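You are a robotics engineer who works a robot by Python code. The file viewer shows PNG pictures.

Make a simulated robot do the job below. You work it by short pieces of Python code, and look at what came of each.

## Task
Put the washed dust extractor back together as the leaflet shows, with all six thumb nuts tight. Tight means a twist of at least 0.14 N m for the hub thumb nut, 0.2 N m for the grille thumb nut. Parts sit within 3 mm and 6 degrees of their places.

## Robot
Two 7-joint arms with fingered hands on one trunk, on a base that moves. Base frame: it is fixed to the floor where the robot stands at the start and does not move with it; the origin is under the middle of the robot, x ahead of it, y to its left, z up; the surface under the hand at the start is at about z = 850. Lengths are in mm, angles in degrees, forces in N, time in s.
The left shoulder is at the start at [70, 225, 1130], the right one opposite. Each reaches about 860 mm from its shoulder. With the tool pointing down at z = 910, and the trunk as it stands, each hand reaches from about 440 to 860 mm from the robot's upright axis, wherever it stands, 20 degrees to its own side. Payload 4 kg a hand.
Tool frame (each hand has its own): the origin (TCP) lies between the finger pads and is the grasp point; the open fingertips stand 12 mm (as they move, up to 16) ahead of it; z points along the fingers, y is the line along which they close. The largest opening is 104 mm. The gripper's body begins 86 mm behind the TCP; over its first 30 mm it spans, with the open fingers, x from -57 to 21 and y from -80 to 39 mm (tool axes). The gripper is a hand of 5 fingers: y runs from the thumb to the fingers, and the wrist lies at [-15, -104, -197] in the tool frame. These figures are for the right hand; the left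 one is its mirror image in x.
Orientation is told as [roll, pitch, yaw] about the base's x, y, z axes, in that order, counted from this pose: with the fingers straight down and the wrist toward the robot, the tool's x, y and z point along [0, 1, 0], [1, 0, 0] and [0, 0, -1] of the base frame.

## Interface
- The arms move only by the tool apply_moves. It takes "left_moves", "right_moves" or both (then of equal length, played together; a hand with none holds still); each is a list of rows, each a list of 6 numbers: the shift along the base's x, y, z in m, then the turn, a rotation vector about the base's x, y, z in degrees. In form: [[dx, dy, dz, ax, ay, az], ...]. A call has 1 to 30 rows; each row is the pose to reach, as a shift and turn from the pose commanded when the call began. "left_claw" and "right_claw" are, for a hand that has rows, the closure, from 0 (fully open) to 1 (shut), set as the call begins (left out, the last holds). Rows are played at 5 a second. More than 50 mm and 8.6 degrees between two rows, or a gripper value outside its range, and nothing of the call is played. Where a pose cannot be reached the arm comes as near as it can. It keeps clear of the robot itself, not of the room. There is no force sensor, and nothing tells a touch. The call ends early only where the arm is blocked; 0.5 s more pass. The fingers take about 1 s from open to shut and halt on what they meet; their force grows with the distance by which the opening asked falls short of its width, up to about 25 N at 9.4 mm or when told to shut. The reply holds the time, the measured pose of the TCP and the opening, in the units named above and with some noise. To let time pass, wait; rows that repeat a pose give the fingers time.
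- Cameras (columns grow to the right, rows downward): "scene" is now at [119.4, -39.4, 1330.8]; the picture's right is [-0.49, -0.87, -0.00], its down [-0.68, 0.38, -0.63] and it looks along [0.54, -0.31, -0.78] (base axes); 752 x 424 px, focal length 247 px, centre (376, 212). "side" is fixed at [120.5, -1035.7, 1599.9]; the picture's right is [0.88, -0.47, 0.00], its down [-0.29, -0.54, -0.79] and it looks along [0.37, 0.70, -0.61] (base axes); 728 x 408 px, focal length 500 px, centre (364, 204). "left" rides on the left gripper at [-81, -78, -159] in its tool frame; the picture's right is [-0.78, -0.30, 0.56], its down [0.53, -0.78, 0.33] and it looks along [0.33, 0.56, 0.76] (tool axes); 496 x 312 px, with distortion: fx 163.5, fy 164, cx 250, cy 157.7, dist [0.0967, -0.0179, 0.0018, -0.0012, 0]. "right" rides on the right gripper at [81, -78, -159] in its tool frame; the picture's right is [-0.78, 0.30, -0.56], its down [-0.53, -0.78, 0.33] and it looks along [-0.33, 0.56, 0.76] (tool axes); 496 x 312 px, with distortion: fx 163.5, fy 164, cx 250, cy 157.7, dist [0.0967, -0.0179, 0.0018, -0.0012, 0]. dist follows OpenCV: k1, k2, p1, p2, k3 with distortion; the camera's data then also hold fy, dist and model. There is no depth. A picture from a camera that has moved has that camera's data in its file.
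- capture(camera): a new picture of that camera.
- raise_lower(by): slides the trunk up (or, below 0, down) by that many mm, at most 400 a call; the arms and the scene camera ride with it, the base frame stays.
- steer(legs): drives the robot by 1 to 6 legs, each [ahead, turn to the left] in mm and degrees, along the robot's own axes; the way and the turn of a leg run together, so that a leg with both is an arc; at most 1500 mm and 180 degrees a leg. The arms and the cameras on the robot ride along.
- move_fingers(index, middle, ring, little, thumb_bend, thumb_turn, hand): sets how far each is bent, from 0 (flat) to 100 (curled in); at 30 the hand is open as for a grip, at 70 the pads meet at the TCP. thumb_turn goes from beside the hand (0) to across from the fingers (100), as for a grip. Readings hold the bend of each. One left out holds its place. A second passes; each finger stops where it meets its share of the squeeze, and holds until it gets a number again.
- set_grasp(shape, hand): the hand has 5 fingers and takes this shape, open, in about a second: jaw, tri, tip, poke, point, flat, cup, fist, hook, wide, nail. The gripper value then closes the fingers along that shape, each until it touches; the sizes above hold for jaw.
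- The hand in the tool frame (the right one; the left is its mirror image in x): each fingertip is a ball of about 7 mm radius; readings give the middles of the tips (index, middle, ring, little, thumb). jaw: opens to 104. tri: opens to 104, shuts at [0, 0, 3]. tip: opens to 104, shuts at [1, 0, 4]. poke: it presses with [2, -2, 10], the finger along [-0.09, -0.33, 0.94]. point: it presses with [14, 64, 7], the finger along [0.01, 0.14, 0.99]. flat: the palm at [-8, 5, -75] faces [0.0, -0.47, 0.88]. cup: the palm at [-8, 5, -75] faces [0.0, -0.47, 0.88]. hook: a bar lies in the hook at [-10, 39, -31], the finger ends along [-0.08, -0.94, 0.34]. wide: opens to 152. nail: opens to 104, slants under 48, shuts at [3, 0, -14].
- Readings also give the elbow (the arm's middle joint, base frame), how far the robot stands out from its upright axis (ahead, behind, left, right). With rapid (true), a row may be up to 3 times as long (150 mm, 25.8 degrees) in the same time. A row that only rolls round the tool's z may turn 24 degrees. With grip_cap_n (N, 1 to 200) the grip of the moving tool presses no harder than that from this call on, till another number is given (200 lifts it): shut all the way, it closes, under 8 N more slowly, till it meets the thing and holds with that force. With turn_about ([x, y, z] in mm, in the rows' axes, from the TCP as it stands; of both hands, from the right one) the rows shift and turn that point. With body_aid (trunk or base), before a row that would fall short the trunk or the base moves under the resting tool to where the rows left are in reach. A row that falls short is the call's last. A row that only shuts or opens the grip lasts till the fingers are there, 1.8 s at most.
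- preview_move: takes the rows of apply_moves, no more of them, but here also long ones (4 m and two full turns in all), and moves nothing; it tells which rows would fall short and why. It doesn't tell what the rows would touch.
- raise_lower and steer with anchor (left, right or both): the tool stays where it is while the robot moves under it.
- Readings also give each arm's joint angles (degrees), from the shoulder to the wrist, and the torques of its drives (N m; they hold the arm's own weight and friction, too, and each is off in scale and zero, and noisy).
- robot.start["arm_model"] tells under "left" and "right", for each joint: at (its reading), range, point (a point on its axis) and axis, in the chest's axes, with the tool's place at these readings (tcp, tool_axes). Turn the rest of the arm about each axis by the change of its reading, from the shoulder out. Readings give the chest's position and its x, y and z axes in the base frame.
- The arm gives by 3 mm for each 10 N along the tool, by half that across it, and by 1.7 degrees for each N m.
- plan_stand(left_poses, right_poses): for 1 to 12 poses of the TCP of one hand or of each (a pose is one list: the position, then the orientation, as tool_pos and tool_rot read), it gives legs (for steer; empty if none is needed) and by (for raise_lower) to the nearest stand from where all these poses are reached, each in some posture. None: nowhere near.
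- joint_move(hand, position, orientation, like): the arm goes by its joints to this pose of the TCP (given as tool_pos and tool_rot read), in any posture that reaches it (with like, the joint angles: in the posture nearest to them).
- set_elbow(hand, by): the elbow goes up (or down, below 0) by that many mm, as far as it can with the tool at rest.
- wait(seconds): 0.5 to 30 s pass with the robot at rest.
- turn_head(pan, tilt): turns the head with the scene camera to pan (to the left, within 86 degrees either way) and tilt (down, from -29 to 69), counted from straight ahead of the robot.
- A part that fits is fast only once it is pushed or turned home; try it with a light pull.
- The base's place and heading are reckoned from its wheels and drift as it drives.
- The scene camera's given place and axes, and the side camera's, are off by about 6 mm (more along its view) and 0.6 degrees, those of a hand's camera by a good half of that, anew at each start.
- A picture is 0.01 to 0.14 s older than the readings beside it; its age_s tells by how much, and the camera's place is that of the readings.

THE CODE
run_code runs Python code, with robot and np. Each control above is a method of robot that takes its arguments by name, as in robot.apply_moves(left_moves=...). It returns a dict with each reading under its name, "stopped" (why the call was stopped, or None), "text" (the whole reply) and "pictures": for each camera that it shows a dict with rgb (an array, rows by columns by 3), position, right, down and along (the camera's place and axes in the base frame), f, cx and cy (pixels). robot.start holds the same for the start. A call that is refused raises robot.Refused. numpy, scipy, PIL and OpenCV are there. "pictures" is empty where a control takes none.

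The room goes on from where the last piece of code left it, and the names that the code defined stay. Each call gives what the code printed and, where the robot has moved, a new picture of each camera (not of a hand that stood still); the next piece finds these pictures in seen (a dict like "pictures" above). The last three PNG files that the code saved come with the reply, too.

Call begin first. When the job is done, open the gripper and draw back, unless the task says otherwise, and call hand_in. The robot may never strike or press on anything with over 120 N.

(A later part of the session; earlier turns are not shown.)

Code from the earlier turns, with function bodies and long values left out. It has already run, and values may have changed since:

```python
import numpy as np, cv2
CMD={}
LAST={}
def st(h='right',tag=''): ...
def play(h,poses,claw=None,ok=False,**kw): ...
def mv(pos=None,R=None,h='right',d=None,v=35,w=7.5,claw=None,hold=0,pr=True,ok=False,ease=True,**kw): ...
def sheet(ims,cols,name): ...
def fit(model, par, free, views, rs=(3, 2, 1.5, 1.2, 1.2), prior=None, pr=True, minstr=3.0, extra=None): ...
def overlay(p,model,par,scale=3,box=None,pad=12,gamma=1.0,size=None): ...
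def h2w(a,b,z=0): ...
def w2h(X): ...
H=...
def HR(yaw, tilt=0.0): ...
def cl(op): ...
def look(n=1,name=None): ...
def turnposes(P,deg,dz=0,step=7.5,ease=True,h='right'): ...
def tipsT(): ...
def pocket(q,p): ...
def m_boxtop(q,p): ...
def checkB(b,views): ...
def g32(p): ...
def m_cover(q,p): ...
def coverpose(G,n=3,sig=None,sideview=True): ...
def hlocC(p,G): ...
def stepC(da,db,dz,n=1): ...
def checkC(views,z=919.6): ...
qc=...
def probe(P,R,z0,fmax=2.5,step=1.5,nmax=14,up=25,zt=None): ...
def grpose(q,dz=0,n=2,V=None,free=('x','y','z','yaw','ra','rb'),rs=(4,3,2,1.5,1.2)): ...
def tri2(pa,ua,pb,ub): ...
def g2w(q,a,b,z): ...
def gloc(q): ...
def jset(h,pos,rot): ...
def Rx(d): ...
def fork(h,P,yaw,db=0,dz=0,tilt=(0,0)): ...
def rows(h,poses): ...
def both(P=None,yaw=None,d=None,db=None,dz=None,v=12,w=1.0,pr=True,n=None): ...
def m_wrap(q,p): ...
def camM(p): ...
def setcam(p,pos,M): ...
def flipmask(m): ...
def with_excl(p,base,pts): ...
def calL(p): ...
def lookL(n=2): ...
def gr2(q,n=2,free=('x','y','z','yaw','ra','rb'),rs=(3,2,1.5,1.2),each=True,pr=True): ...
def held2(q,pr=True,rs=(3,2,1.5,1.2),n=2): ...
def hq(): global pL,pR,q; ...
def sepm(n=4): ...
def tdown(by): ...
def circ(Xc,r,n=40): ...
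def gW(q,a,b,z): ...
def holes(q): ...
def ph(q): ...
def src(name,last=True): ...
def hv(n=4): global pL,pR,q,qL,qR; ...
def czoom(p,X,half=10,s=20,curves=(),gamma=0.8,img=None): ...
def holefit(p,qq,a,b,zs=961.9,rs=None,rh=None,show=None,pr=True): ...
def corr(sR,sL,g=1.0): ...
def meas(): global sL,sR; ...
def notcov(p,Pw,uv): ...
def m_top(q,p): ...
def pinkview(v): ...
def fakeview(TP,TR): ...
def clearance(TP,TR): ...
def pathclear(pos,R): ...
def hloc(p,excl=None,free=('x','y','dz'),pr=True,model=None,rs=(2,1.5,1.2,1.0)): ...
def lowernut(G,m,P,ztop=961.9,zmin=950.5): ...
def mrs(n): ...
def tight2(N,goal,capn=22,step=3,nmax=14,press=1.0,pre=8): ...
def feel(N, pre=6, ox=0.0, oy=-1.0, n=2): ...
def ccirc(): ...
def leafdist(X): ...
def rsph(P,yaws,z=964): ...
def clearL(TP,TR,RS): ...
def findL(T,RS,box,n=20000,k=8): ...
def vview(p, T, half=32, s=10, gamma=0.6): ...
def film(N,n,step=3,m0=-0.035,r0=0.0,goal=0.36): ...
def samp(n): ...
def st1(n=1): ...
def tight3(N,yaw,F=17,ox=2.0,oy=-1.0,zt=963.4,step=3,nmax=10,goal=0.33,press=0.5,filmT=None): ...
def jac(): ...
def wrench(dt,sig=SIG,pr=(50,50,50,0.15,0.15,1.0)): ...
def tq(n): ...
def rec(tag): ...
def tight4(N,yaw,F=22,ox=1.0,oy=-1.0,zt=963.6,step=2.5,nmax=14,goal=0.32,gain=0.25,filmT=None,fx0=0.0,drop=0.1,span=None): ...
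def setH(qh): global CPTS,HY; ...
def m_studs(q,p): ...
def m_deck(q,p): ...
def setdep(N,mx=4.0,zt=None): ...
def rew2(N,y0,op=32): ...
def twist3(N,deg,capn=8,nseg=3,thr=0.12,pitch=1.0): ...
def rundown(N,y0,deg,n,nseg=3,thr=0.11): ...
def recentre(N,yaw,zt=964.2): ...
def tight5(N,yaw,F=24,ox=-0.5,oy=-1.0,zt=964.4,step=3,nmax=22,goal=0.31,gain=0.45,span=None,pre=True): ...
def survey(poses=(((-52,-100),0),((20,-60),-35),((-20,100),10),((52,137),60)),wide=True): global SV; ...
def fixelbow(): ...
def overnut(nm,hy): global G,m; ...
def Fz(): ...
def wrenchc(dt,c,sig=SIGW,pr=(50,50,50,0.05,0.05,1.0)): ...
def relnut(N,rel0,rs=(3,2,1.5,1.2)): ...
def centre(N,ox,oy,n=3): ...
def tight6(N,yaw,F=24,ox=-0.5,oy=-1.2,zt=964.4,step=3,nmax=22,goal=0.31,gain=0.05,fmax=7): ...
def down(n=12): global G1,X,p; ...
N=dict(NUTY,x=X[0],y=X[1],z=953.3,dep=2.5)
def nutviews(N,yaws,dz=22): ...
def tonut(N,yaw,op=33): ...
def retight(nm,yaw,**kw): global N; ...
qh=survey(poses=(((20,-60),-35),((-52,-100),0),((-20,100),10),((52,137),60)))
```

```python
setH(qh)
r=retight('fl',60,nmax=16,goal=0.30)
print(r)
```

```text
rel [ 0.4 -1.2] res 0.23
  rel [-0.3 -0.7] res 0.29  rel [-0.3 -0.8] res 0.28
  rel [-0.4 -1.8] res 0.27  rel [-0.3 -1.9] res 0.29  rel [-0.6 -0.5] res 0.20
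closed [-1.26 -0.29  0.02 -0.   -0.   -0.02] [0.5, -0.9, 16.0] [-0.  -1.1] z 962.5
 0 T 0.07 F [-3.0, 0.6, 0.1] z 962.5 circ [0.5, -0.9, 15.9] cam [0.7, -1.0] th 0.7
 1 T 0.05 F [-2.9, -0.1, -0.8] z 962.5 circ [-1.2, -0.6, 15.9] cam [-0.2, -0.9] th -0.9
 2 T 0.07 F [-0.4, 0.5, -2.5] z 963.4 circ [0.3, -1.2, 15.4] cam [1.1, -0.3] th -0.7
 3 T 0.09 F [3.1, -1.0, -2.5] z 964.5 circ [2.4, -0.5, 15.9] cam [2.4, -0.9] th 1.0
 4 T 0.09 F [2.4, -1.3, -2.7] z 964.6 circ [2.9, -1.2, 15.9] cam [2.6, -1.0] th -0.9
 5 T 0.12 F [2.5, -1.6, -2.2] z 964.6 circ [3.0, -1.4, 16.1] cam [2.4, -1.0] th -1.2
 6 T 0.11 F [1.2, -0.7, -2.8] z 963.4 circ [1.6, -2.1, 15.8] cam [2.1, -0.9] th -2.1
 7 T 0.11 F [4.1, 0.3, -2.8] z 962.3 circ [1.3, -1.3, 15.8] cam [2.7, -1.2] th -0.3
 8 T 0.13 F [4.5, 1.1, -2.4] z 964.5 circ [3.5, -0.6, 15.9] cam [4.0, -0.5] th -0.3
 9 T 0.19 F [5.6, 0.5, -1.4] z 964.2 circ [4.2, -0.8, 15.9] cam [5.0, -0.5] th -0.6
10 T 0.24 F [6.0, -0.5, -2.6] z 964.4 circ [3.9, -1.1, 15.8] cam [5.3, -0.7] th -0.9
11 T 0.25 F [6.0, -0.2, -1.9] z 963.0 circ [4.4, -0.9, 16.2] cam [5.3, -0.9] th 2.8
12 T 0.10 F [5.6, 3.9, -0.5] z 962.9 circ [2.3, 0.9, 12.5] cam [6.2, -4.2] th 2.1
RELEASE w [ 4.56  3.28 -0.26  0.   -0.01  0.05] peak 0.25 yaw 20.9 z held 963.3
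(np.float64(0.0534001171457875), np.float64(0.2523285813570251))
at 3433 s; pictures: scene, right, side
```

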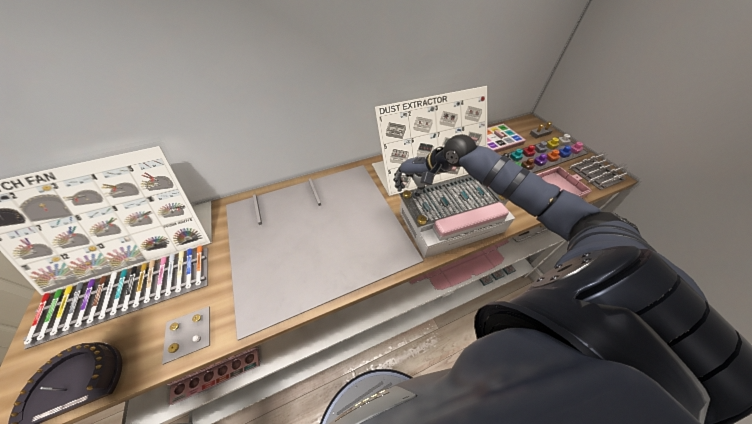

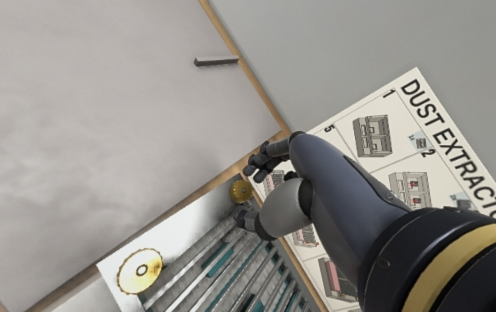

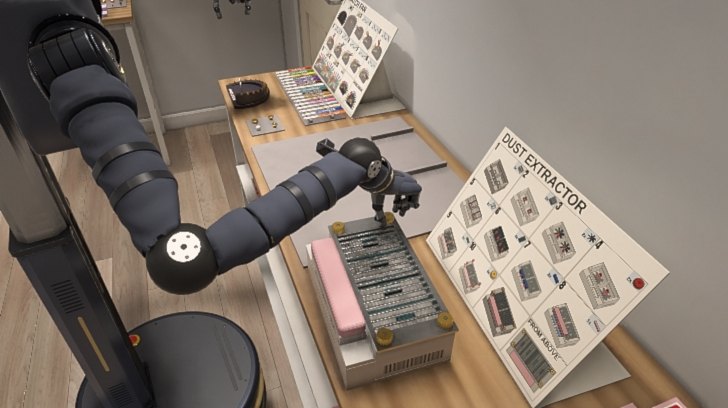

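```python
import types
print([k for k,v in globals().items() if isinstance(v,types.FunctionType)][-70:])
for n in ['setdep','goyaw','turnposes','tq']:
    print(src(n)[-1][1])
print(N)
```

```text
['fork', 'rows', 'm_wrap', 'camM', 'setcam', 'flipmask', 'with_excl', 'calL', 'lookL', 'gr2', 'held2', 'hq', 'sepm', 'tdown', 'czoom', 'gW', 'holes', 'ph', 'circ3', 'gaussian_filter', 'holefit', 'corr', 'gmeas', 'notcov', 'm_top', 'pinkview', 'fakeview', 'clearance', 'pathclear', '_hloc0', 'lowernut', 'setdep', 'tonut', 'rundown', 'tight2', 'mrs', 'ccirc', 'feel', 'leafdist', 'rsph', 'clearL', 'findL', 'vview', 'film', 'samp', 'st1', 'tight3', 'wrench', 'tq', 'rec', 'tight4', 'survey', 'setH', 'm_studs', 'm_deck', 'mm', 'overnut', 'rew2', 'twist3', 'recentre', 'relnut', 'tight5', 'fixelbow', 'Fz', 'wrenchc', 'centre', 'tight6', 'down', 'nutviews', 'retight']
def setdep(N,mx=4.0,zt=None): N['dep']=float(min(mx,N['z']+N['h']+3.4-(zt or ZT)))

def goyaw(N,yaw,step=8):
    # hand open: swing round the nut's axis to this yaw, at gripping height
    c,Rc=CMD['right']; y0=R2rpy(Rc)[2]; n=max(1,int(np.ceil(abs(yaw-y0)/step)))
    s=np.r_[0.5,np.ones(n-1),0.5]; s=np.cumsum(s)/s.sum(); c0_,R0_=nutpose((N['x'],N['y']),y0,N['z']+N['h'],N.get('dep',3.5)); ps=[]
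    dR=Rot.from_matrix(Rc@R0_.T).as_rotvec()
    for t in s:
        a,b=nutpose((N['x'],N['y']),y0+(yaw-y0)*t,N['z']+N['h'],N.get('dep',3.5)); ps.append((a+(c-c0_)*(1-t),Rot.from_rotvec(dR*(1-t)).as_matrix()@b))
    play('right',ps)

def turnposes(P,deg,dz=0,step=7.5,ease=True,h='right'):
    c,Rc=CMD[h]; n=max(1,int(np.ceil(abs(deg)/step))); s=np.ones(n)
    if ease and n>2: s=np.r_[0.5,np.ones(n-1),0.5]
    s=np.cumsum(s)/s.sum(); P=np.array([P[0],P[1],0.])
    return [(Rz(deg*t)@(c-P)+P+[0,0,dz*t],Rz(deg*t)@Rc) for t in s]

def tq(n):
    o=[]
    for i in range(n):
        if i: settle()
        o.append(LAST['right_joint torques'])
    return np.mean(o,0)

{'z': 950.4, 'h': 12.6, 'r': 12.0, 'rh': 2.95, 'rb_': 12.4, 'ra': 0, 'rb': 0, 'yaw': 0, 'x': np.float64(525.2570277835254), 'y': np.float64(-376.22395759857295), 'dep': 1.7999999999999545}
at 3433 s; pictures: none, as the robot has not moved
```

```python
for n in ['film','samp','st1','rec','tight4','nutviews','down']:
    print(src(n)[-1][1])
```

```text
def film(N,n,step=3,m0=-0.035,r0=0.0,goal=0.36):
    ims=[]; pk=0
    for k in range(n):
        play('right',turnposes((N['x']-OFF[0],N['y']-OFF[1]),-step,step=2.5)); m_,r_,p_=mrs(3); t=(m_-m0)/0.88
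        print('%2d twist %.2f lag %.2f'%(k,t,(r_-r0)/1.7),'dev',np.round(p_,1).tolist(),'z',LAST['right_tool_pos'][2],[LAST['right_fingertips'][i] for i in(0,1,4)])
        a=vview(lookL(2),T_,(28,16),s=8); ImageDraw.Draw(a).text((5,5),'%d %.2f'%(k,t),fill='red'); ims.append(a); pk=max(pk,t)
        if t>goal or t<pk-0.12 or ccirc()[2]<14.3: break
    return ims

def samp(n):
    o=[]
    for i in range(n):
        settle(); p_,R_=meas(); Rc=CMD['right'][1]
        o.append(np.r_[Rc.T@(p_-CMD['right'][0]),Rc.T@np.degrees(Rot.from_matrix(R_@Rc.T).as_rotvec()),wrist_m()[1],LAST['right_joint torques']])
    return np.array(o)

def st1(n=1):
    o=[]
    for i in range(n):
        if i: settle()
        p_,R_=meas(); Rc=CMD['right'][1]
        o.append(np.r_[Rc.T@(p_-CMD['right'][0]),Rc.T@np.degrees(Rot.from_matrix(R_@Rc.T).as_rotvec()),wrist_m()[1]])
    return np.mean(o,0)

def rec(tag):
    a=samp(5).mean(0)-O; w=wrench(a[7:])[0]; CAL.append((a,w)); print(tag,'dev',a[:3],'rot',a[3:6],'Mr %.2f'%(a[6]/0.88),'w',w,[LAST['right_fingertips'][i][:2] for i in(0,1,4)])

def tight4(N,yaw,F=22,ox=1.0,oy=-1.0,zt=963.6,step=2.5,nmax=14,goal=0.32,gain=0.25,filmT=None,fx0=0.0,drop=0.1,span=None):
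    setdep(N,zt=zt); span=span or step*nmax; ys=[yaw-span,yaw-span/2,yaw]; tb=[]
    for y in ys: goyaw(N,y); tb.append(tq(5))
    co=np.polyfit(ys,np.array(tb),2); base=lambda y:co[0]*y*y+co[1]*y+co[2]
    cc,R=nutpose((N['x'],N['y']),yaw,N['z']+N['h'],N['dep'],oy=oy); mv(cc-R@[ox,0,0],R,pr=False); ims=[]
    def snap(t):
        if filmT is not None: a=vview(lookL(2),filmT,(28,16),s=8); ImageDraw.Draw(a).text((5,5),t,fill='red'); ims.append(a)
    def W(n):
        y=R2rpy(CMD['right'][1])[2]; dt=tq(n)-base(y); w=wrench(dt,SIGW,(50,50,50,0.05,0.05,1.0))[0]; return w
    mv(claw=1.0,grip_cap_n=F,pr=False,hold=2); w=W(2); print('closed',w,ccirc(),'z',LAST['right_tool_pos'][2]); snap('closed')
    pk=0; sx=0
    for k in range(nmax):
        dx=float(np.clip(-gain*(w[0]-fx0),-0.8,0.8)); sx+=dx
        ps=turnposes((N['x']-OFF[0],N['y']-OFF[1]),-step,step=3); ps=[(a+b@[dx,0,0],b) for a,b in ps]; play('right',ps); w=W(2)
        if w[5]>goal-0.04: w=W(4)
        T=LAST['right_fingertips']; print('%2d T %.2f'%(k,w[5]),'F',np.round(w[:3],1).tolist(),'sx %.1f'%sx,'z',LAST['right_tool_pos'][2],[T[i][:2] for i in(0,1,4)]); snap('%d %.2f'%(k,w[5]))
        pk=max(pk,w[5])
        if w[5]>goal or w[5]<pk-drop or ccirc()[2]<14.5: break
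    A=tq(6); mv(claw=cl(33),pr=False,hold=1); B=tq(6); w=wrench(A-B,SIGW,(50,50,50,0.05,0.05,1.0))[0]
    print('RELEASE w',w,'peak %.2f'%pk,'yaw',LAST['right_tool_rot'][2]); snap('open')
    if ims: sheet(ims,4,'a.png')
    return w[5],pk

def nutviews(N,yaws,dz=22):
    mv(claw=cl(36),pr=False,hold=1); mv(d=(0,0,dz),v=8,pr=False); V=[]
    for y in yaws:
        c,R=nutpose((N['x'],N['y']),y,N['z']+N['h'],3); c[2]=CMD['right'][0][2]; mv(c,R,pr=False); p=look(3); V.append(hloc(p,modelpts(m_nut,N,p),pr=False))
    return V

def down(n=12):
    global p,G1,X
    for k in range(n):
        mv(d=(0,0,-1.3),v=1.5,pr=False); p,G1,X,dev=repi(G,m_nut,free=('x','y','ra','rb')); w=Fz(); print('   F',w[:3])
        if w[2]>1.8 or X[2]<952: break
at 3433 s; pictures: none, as the robot has not moved
```

```python
mv(claw=cl(36),pr=False,hold=1); mv(d=(0,0,10),v=5); mv(d=(0,0,35),v=15,pr=False)
qh=survey(poses=(((52,137),30),((-20,100),10),((20,40),-10),((52,137),62)))
setH(qh)
r=retight('fl',65,nmax=20,goal=0.29,ox=-0.8,gain=0.04)
print(r)
```

```text
r pos [ 526.3 -377.4  974.3] rot [0.0, -1.8, 20.9] dev [-0.39 -0.89 -1.53] [ 0.11 -0.28 -0.1 ] open 37.0 q [14, 60, -14, 102, 64, -58, -4] 
moved [0.97 2.46 1.25] total [-2.72 13.71 -1.14] dz 0.63 n 413 res 0.27
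  rel [ 0.6 -1.4] res 0.32
  rel [ 1.  -1.6] res 0.33  rel [-0.9 -0. ] res 0.41
  rel [ 0.1 -2.1] res 0.40  rel [-0.3 -0.9] res 0.31
closed [ 0.5   0.89 -0.2   0.   -0.   -0.02] [-0.8, -1.4, 15.0] [ 0.1 -0.9] z 964.6
 0 T 0.01 F [1.8, 1.5, 0.7] z 964.6 circ [-0.8, -1.2, 14.8] cam [-0.5, 0.9] th 0.9
 1 T 0.03 F [0.3, 1.7, 0.6] z 962.5 circ [-1.7, -1.5, 14.6] cam [-0.4, 0.1] th 0.0
 2 T 0.08 F [-0.8, 2.3, 0.2] z 963.5 circ [-1.6, -1.1, 14.3] cam [-0.2, -0.1] th -1.0
 3 T 0.14 F [-1.8, 2.8, -0.8] z 963.5 circ [-2.4, -1.1, 14.4] cam [-1.3, -0.4] th -1.0
 4 T 0.18 F [-1.1, 2.6, -1.2] z 963.5 circ [-2.6, -1.9, 15.0] cam [-1.7, 0.7] th -0.4
 5 T 0.24 F [-0.8, 2.1, -2.9] z 963.7 circ [-3.8, -1.4, 15.2] cam [-1.6, 0.8] th -1.0
 6 T 0.22 F [-1.0, 1.3, -3.8] z 963.8 circ [-2.9, -1.1, 15.3] cam [-2.2, -0.7] th -1.0
Traceback (most recent call last):
  File "code335", line 4, in <module>
    r=retight('fl',65,nmax=20,goal=0.29,ox=-0.8,gain=0.04)
  File "code325", line 8, in retight
    return tight6(N,yaw,**dict(dict(F=22,ox=0.0,gain=0.03,fmax=8,nmax=22,zt=964.6,goal=0.31),**kw))
  File "code312", line 6, in relnut
    p=look(2); X=p['TP']+p['TR']@np.array([rel0[0],rel0[1],0]); q=fit(m_nut,dict(N,x=X[0],y=X[1],z=950.4),['x','y','z'],[p],rs=rs,pr=False,prior=dict(x=3,y=3,z=0.6))
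                                                                  ~~~^^^^^^^^^^^^^^^^^^^^^^^^^^^^^^^^^^^^^^^^^^^^^^^^^^^^^^^^^^^^^^^^^^^^^^^^^^^^^^^^^^^^^^^^^^^^^^^^
ValueError: need at least one array to concatenate
at 3470 s; pictures: scene, right, side
```

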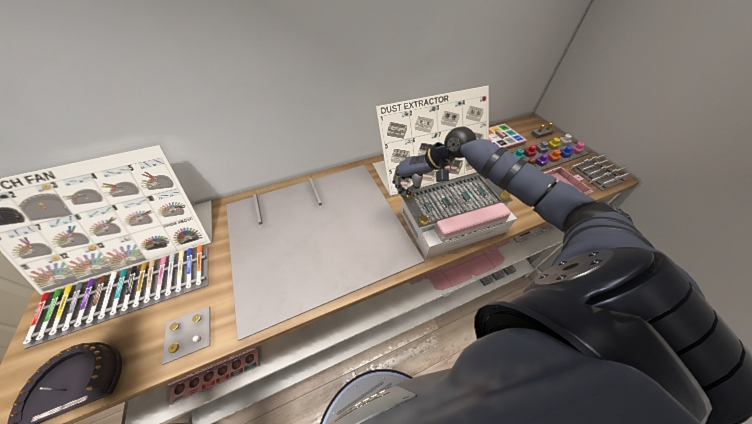

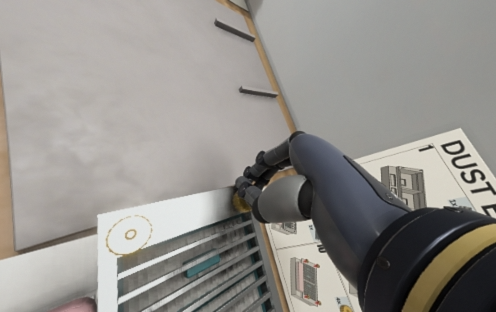

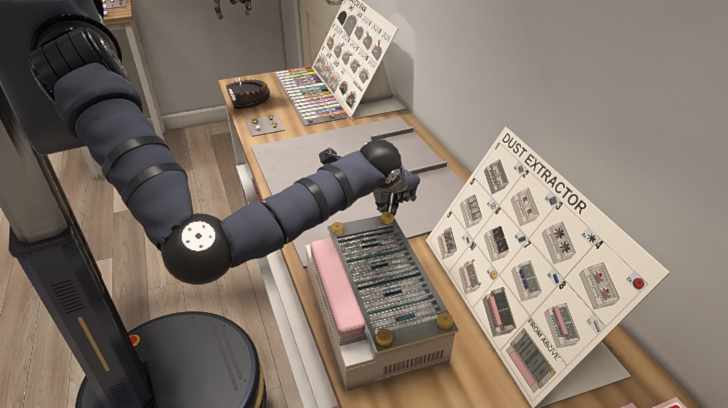

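```python
A0=tq(5); print(ccirc(), LAST['right_tool_pos'],LAST['right_tool_rot'])
P=(CMD['right'][0]+CMD['right'][1]@np.array([-1.5,-1.2,3.4]))[:2]
rel=np.array([-2.0,-0.7]); hist=[]
for k in range(3):
    play('right',turnposes(P,-3,step=3)); A=tq(5); c=ccirc(); w=wrenchc(A-A0,rel); hist.append(A)
    print(k,'d',w,c,LAST['right_tool_pos'])
    if c[2]<14.2 or abs(c[0])>5.5 or w[5]>0.07: break
A=tq(8); mv(claw=cl(35),pr=False,hold=1); B=tq(8); print('RELEASE',wrenchc(A-B,rel))
```

```text
[0.6, 0.9, 13.5] [525.5, -365.6, 965.1] [0.2, -2.0, 41.0]
0 d [ 0.04  1.26  2.12 -0.   -0.    0.08] [0.2, 4.4, 13.2] [525.4, -365.9, 965.3]
RELEASE [-1.18 -8.68 -0.42 -0.    0.    0.07]
at 3484 s; pictures: scene, right, left, side
```

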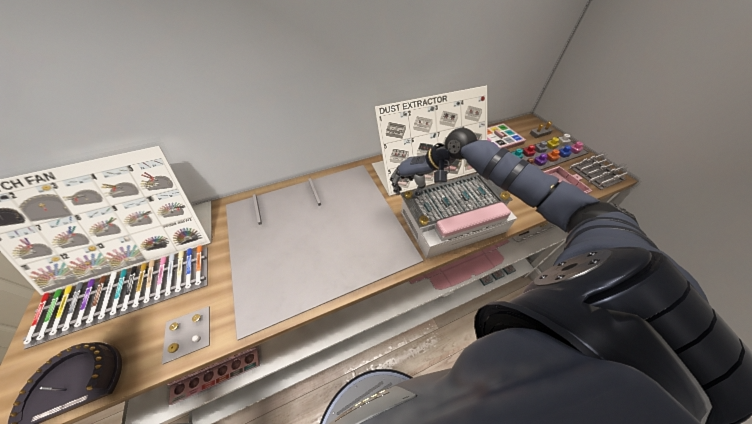

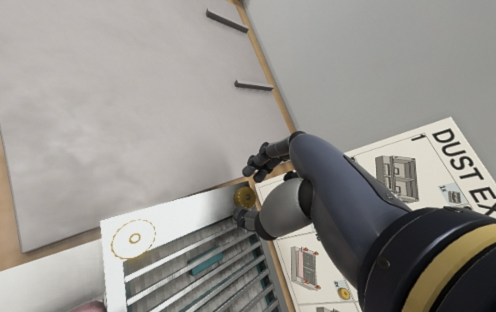

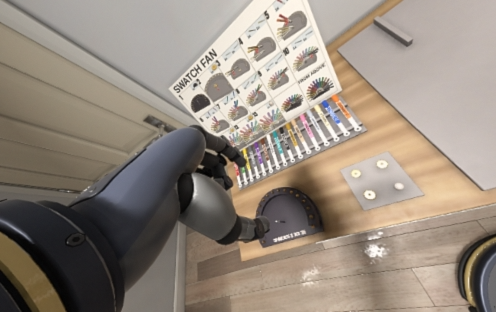

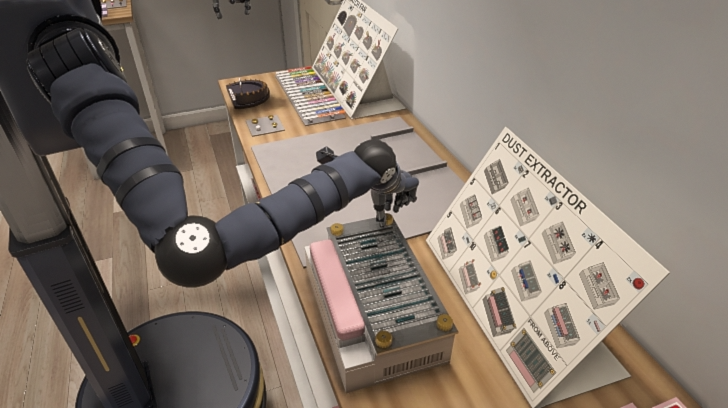

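```python
mv(claw=cl(38),pr=False,hold=1); mv(d=(0,0,10),v=5); mv(d=(0,0,38),v=15,pr=False)
qh=survey(poses=(((52,137),35),((-20,100),10),((20,20),-10),((-52,-100),0),((20,-60),-35)))
print(src('pinkview')[-1][1]); print(src('m_cover')[-1][1])
```

```text
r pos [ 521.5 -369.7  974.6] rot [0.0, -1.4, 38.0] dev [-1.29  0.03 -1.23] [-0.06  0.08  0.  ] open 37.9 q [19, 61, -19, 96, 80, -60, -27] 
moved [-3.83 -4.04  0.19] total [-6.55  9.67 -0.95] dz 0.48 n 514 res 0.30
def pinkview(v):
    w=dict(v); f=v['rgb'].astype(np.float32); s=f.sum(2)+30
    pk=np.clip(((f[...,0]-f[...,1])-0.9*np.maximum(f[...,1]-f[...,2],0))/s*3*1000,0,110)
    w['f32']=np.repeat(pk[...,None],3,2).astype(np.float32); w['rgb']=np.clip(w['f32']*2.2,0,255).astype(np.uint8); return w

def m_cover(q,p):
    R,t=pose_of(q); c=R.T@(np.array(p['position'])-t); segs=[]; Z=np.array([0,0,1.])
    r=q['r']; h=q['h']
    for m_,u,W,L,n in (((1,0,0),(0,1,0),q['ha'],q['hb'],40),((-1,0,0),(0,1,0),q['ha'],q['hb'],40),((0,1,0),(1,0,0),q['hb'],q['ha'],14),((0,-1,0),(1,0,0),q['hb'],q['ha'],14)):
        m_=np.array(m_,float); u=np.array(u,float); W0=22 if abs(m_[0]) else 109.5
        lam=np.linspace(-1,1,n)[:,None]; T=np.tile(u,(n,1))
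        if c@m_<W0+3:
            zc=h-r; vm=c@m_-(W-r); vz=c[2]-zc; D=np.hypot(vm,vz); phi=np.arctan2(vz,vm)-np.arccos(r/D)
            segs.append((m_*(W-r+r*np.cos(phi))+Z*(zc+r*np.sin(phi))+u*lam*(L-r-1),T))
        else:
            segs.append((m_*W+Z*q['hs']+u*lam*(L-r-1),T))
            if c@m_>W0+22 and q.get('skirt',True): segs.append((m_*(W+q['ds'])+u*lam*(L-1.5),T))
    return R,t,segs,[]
at 3494 s; pictures: scene, right, side
```

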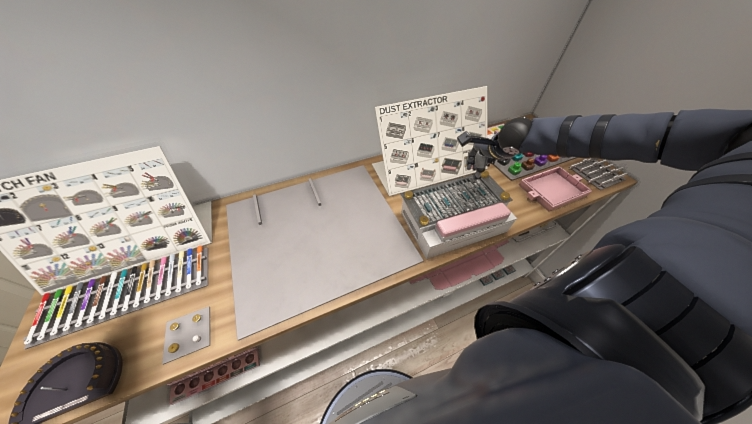

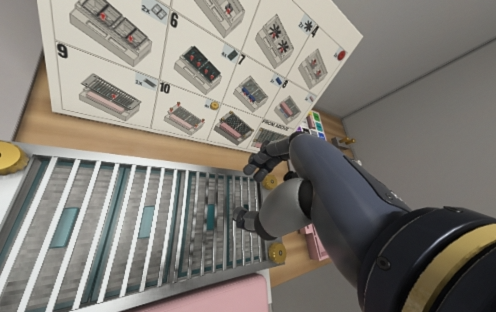

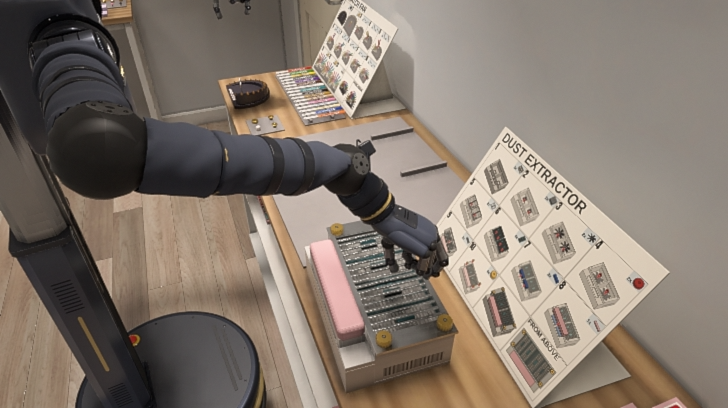

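```python
setH(qh); st('right'); print(LAST['right_elbow'])
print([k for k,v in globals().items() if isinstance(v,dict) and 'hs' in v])
for k,v in list(globals().items()):
    if isinstance(v,dict) and 'hs' in v: print(k,{a:(round(float(b),2) if np.isscalar(b) else b) for a,b in v.items()})
print(src('fit')[-1][1][:1800]); print(src('fixelbow')[-1][1]); print(src('w2h')[-1][1] if 'w2h' in globals() else '')
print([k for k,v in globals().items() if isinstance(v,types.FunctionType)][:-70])
```

```text
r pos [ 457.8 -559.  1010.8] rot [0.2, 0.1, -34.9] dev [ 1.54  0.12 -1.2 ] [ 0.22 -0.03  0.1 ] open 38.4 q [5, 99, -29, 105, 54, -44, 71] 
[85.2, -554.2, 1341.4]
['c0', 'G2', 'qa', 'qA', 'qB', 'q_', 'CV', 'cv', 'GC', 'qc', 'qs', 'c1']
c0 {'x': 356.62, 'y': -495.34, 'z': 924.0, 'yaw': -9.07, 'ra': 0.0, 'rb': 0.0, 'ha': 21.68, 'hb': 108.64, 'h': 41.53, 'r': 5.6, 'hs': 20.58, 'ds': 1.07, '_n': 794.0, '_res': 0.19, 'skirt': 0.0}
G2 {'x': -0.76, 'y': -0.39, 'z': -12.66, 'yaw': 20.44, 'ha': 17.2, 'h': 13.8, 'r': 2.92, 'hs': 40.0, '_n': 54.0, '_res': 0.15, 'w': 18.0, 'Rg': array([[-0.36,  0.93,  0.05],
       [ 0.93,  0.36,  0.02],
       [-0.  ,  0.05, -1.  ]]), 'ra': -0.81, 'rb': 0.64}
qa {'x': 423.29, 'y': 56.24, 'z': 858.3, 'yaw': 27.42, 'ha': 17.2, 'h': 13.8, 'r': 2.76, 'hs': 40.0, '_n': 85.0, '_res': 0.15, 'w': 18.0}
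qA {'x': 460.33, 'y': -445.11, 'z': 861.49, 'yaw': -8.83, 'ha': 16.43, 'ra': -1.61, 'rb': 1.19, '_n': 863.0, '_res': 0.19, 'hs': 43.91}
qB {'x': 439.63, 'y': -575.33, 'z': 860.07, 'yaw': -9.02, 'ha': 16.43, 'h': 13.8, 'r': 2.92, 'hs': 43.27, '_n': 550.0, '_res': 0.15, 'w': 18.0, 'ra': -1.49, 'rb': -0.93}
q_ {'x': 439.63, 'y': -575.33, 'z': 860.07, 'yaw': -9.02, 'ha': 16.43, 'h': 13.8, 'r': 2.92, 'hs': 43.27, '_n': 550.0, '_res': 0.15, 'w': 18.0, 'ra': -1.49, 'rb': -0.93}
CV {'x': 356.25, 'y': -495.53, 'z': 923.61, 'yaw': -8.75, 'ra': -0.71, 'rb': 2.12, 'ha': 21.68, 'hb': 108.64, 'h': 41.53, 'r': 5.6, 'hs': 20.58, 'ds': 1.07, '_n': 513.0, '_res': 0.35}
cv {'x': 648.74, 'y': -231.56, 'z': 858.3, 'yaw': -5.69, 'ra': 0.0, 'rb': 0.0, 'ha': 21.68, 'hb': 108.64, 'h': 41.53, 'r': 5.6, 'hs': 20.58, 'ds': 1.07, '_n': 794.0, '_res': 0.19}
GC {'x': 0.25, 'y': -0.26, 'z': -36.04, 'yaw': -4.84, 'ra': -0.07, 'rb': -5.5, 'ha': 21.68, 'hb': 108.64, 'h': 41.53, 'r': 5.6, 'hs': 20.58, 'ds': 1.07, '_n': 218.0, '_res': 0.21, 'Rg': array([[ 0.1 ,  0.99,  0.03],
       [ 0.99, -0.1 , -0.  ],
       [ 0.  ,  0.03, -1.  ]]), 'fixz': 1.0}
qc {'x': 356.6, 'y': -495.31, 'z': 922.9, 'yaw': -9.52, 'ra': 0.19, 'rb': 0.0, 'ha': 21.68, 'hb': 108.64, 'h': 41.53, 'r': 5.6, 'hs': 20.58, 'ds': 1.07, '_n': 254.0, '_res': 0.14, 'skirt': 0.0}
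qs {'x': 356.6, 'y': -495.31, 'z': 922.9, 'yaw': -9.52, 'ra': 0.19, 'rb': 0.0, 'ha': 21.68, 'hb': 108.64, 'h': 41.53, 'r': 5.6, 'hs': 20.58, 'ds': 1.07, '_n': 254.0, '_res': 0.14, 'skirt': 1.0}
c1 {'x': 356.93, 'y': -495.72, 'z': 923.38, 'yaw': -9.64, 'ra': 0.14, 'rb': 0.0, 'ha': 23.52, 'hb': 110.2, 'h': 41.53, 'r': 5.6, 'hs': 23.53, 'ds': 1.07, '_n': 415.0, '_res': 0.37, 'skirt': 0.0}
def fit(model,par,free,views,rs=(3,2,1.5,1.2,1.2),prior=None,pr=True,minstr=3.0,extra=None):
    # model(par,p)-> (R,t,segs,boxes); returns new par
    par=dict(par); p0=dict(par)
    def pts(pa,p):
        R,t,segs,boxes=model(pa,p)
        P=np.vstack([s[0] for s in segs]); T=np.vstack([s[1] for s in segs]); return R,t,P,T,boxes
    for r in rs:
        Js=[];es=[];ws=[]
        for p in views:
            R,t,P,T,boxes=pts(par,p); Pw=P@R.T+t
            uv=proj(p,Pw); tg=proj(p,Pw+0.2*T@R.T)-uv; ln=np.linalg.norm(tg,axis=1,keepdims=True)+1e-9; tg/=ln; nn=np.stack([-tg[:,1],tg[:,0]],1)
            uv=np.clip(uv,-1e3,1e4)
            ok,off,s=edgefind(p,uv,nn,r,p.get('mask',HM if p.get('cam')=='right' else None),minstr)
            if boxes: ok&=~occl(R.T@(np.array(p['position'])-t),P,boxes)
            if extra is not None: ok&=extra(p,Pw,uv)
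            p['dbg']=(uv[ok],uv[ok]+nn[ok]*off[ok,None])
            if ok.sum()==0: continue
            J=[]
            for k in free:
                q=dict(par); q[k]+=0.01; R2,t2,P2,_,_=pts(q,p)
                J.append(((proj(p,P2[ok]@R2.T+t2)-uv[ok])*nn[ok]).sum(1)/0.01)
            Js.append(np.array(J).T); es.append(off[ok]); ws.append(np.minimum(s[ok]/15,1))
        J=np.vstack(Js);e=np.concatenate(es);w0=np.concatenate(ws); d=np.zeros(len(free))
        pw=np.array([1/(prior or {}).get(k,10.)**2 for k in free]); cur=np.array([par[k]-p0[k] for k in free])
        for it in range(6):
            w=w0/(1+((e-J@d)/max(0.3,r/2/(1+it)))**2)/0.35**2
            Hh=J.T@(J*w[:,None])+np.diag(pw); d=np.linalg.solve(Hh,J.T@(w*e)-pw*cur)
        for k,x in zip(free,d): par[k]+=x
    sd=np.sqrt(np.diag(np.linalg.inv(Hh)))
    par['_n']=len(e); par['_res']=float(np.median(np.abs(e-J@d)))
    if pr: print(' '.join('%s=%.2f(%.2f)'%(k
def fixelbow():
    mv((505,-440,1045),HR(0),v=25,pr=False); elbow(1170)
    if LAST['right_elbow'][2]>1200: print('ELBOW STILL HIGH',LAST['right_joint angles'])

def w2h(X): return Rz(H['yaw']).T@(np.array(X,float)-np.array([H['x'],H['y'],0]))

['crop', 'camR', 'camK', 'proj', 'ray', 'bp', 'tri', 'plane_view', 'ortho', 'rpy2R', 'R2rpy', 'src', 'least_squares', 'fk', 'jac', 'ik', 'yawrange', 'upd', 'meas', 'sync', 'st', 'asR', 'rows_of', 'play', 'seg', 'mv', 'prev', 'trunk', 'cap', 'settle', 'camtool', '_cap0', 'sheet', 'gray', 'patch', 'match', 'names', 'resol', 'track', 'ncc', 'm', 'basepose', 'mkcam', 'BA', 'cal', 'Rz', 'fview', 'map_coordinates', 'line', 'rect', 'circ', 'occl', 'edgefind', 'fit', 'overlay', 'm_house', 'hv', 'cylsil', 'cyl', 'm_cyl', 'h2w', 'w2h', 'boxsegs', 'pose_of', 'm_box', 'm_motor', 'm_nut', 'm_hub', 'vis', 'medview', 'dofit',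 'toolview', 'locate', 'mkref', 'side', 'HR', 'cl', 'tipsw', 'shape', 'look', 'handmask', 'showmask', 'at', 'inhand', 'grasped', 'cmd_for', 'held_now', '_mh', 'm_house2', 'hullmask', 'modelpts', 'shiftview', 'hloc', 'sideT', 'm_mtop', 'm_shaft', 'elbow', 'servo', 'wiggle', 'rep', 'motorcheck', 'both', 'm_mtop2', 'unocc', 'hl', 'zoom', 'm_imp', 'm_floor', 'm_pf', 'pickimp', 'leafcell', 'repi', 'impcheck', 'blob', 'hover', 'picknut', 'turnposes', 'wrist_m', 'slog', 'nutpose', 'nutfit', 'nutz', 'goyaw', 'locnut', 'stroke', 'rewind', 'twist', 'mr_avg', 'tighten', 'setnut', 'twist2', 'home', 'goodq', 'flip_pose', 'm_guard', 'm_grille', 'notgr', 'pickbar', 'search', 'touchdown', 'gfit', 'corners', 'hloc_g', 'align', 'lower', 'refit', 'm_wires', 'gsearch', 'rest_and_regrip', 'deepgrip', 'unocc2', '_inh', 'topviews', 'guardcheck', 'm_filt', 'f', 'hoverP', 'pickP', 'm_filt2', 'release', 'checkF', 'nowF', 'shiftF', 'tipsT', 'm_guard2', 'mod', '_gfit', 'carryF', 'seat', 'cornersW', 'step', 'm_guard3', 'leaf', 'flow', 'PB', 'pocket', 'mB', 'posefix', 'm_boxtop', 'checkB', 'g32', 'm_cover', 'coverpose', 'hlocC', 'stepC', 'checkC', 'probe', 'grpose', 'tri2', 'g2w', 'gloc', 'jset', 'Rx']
at 3494 s; pictures: none, as the robot has not moved
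```

```python
mv((None,None,1040),pr=False,v=20)
fixelbow(); st('right'); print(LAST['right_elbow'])
print(src('goodq')[-1][1]); print(src('home')[-1][1]); print(src('checkC')[-1][1]); print(src('overlay')[-1][1])
```

```text
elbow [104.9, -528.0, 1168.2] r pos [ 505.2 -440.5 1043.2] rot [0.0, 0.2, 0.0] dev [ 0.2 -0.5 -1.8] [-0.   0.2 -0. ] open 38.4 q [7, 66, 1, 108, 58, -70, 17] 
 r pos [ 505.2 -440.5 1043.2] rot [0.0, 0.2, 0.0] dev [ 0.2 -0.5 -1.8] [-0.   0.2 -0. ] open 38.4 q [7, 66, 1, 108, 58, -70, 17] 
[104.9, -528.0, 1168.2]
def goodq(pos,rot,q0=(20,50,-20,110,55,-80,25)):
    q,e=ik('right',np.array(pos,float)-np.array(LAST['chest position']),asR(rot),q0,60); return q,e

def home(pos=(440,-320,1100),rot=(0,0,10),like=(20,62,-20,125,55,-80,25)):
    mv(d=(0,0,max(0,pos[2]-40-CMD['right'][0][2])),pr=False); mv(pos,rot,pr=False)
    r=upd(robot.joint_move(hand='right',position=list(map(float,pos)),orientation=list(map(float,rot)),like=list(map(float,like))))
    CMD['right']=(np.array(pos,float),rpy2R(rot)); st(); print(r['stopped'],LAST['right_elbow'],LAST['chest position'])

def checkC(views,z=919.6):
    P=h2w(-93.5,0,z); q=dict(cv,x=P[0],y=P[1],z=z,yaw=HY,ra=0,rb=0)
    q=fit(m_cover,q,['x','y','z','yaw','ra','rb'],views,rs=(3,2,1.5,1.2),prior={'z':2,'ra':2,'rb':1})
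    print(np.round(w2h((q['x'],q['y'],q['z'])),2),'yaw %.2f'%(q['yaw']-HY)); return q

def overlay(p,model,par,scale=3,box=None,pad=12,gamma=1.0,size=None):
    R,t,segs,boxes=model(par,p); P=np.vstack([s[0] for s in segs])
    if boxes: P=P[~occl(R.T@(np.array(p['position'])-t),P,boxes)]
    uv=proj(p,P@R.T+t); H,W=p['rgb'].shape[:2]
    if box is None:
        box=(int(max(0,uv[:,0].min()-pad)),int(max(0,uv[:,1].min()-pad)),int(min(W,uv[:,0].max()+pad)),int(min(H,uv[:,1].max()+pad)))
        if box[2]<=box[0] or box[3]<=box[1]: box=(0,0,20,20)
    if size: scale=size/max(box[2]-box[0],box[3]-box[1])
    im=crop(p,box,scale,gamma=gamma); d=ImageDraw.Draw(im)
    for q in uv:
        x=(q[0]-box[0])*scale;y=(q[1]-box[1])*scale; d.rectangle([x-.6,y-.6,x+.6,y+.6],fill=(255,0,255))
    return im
at 3499 s; pictures: scene, right, side
```

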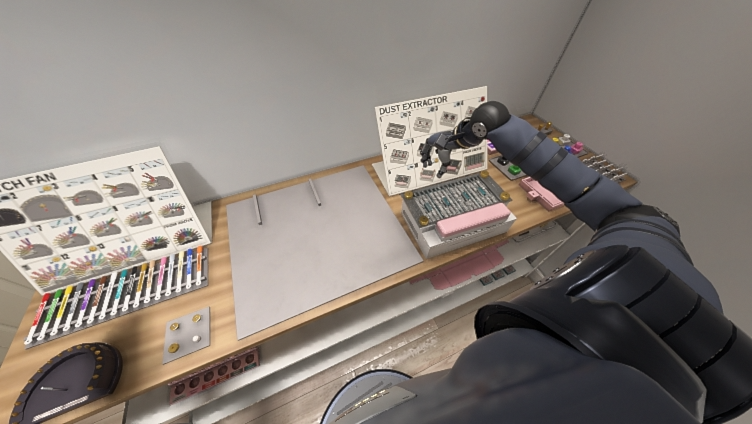

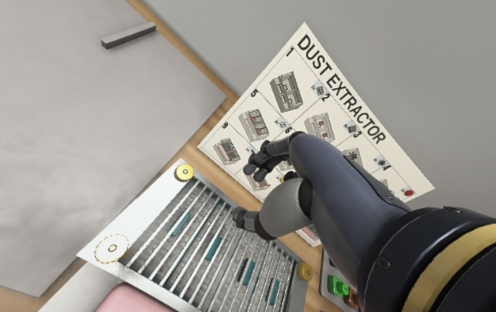

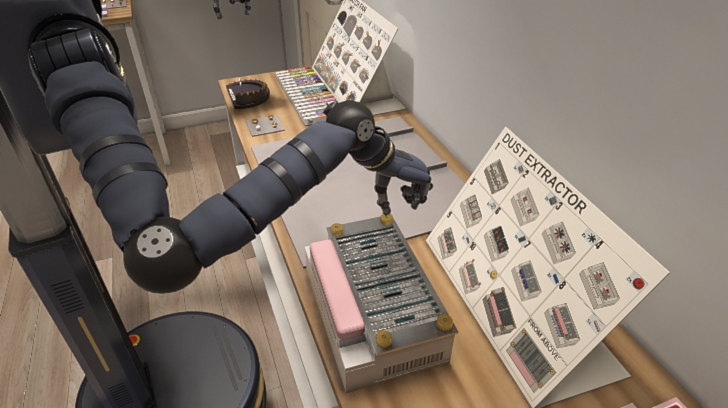

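```python
VV=[]
for ab,y in (((-70,40),0),((-85,-30),-15),((-70,-90),10)):
    mv(h2w(*ab,1020),HR(y),pr=False,v=25); VV.append(look(3)); st('right')
qh=fit(m_top,dict(H,dz=0),['x','y','yaw','dz'],VV,rs=(4,3,2,1.5,1.2),prior=dict(dz=0.7))
Hs=dict(H); H.update(x=qh['x'],y=qh['y'],yaw=qh['yaw'])
P=h2w(-94.1,0,922.9)
qc2=fit(m_cover,dict(qc,x=P[0],y=P[1],yaw=H['yaw']),['x','y','z','yaw','ra'],[pinkview(v) for v in VV],rs=(4,3,2,1.5,1.2),prior={'z':1.5,'ra':2})
print(np.round(w2h((qc2['x'],qc2['y'],qc2['z'])),2),'yaw %.2f'%(qc2['yaw']-H['yaw']))
sheet([overlay(v,m_cover,qc2,size=800,pad=45) for v in VV],2,'a.png')
```

```text
r pos [ 382.2 -449.4 1018.4] rot [-0.1, 0.0, 0.1] dev [ 0.78 -0.4  -1.6 ] [-0.1 -0.   0.1] open 38.4 q [-32, 52, 39, 126, 58, -72, 9] 
 r pos [ 353.  -516.2 1019.4] rot [-0.2, 0.0, -15.2] dev [-1.47 -0.88 -0.6 ] [-0.19  0.05 -0.2 ] open 38.4 q [-35, 46, 48, 123, 54, -75, 12] 
 r pos [ 358.7 -577.1 1019.3] rot [-0.2, 0.0, 9.8] dev [-0.1  -0.08 -0.7 ] [-0.2  -0.03 -0.2 ] open 38.4 q [-34, 53, 52, 101, 79, -73, -28] 
x=443.94(0.08) y=-499.68(0.05) yaw=-10.00(0.03) dz=0.72(0.11) n 344 res 0.17
x=348.31(0.08) y=-483.92(0.09) z=930.67(0.23) yaw=-11.47(0.06) ra=-4.86(0.18) n 220 res 0.31
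[-96.91  -1.07 930.67] yaw -1.47
at 3503 s; pictures: scene, right, side, a.png
```

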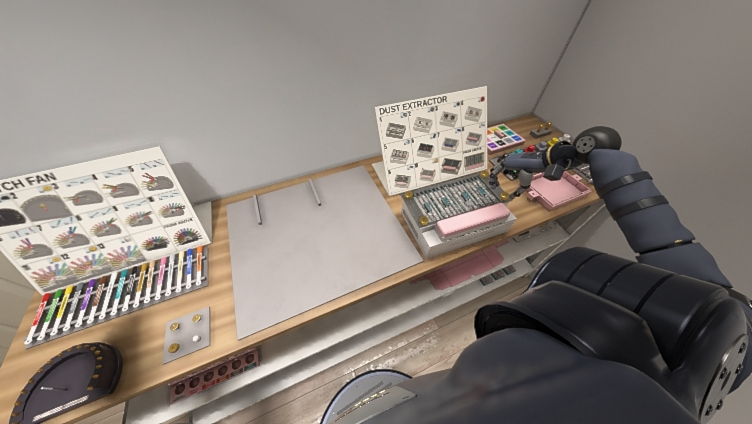

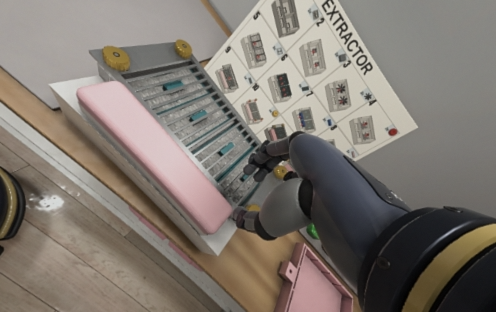

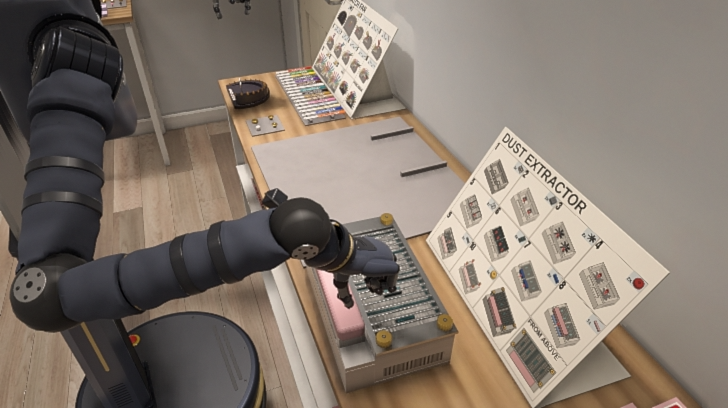

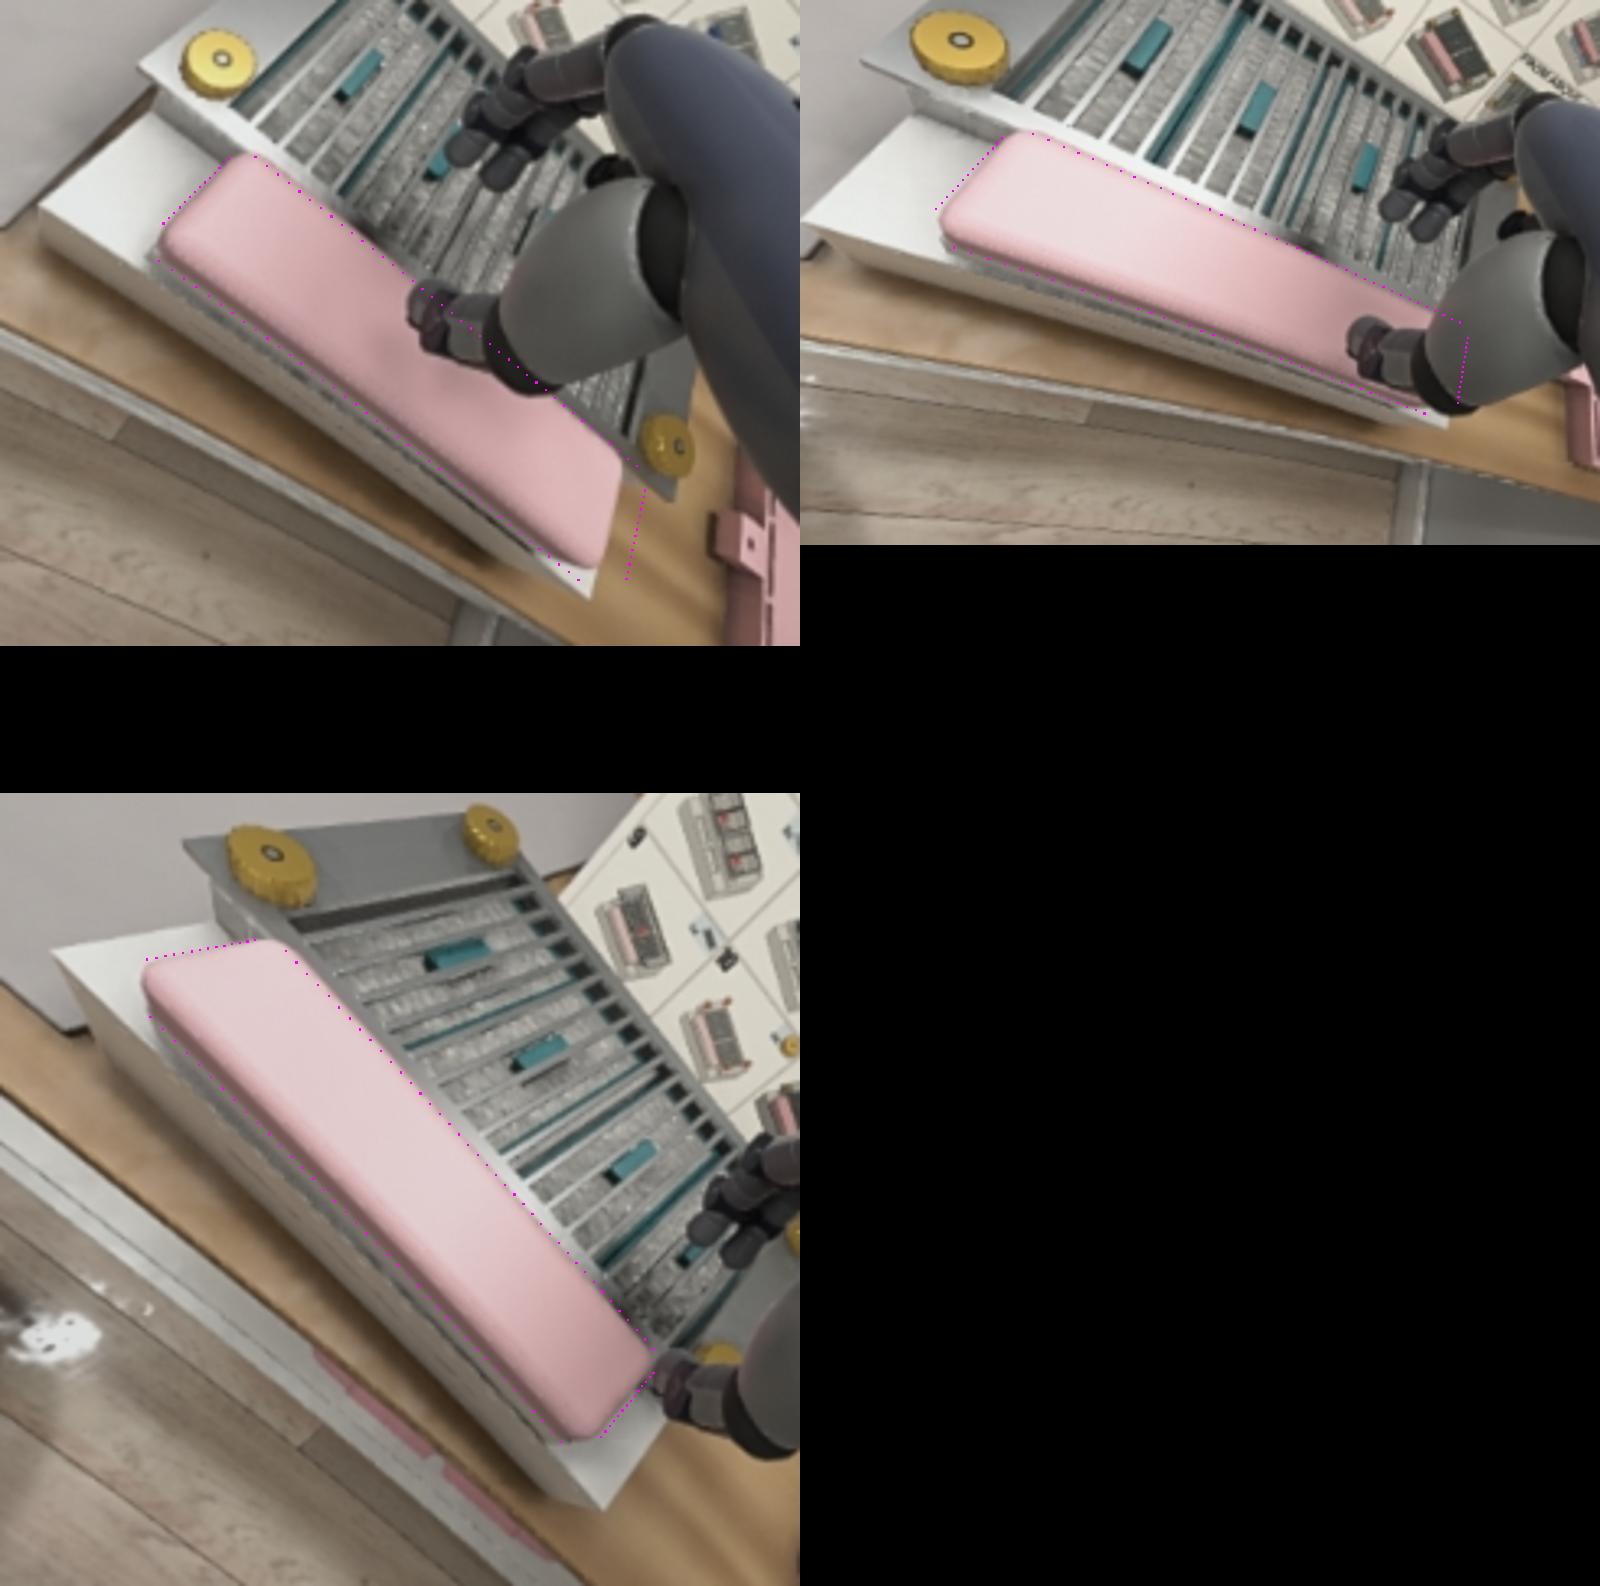

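```python
PV=[pinkview(v) for v in VV]
q0=dict(qc,x=P[0],y=P[1],yaw=H['yaw'],ra=0)
res=[]
for db in (-9,-6,-3,0,3,6,9):
  for da in (-3,0,3):
    X=h2w(-94.1+da,db,922.9)
    try:
        q=fit(m_cover,dict(q0,x=X[0],y=X[1]),['x','y','z','yaw','ra'],PV,rs=(3,2,1.5,1.2),prior={'z':0.5,'ra':0.3},pr=False)
        res.append((q['_n']/(q['_res']+0.1),q,da,db))
    except Exception as e: pass
res.sort(key=lambda t:-t[0])
for s,q,da,db in res[:8]: print(da,db,np.round(w2h((q['x'],q['y'],q['z'])),2),'yaw %.2f ra %.2f n %d res %.2f'%(q['yaw']-H['yaw'],q['ra'],q['_n'],q['_res']))
sheet([overlay(v,m_cover,q0,size=580,pad=25) for v in VV]+[overlay(v,m_cover,res[0][1],size=580,pad=25) for v in VV],3,'a.png')
```

```text
-3 3 [-95.66   0.39 924.45] yaw -0.69 ra -0.89 n 214 res 0.24
0 0 [-95.67   0.35 924.47] yaw -0.68 ra -0.86 n 207 res 0.24
-3 0 [-95.67   0.35 924.46] yaw -0.68 ra -0.86 n 210 res 0.25
0 3 [-95.67   0.36 924.47] yaw -0.67 ra -0.86 n 207 res 0.25
0 -3 [-95.52  -2.01 923.58] yaw -0.48 ra -0.03 n 179 res 0.21
0 6 [-95.41   1.42 923.29] yaw -0.53 ra -0.09 n 174 res 0.20
-3 -3 [-95.5   -2.08 923.51] yaw -0.48 ra -0.04 n 176 res 0.21
-3 -6 [-95.26  -4.43 922.27] yaw -0.36 ra 0.57 n 176 res 0.22
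at 3503 s; pictures: a.png
```

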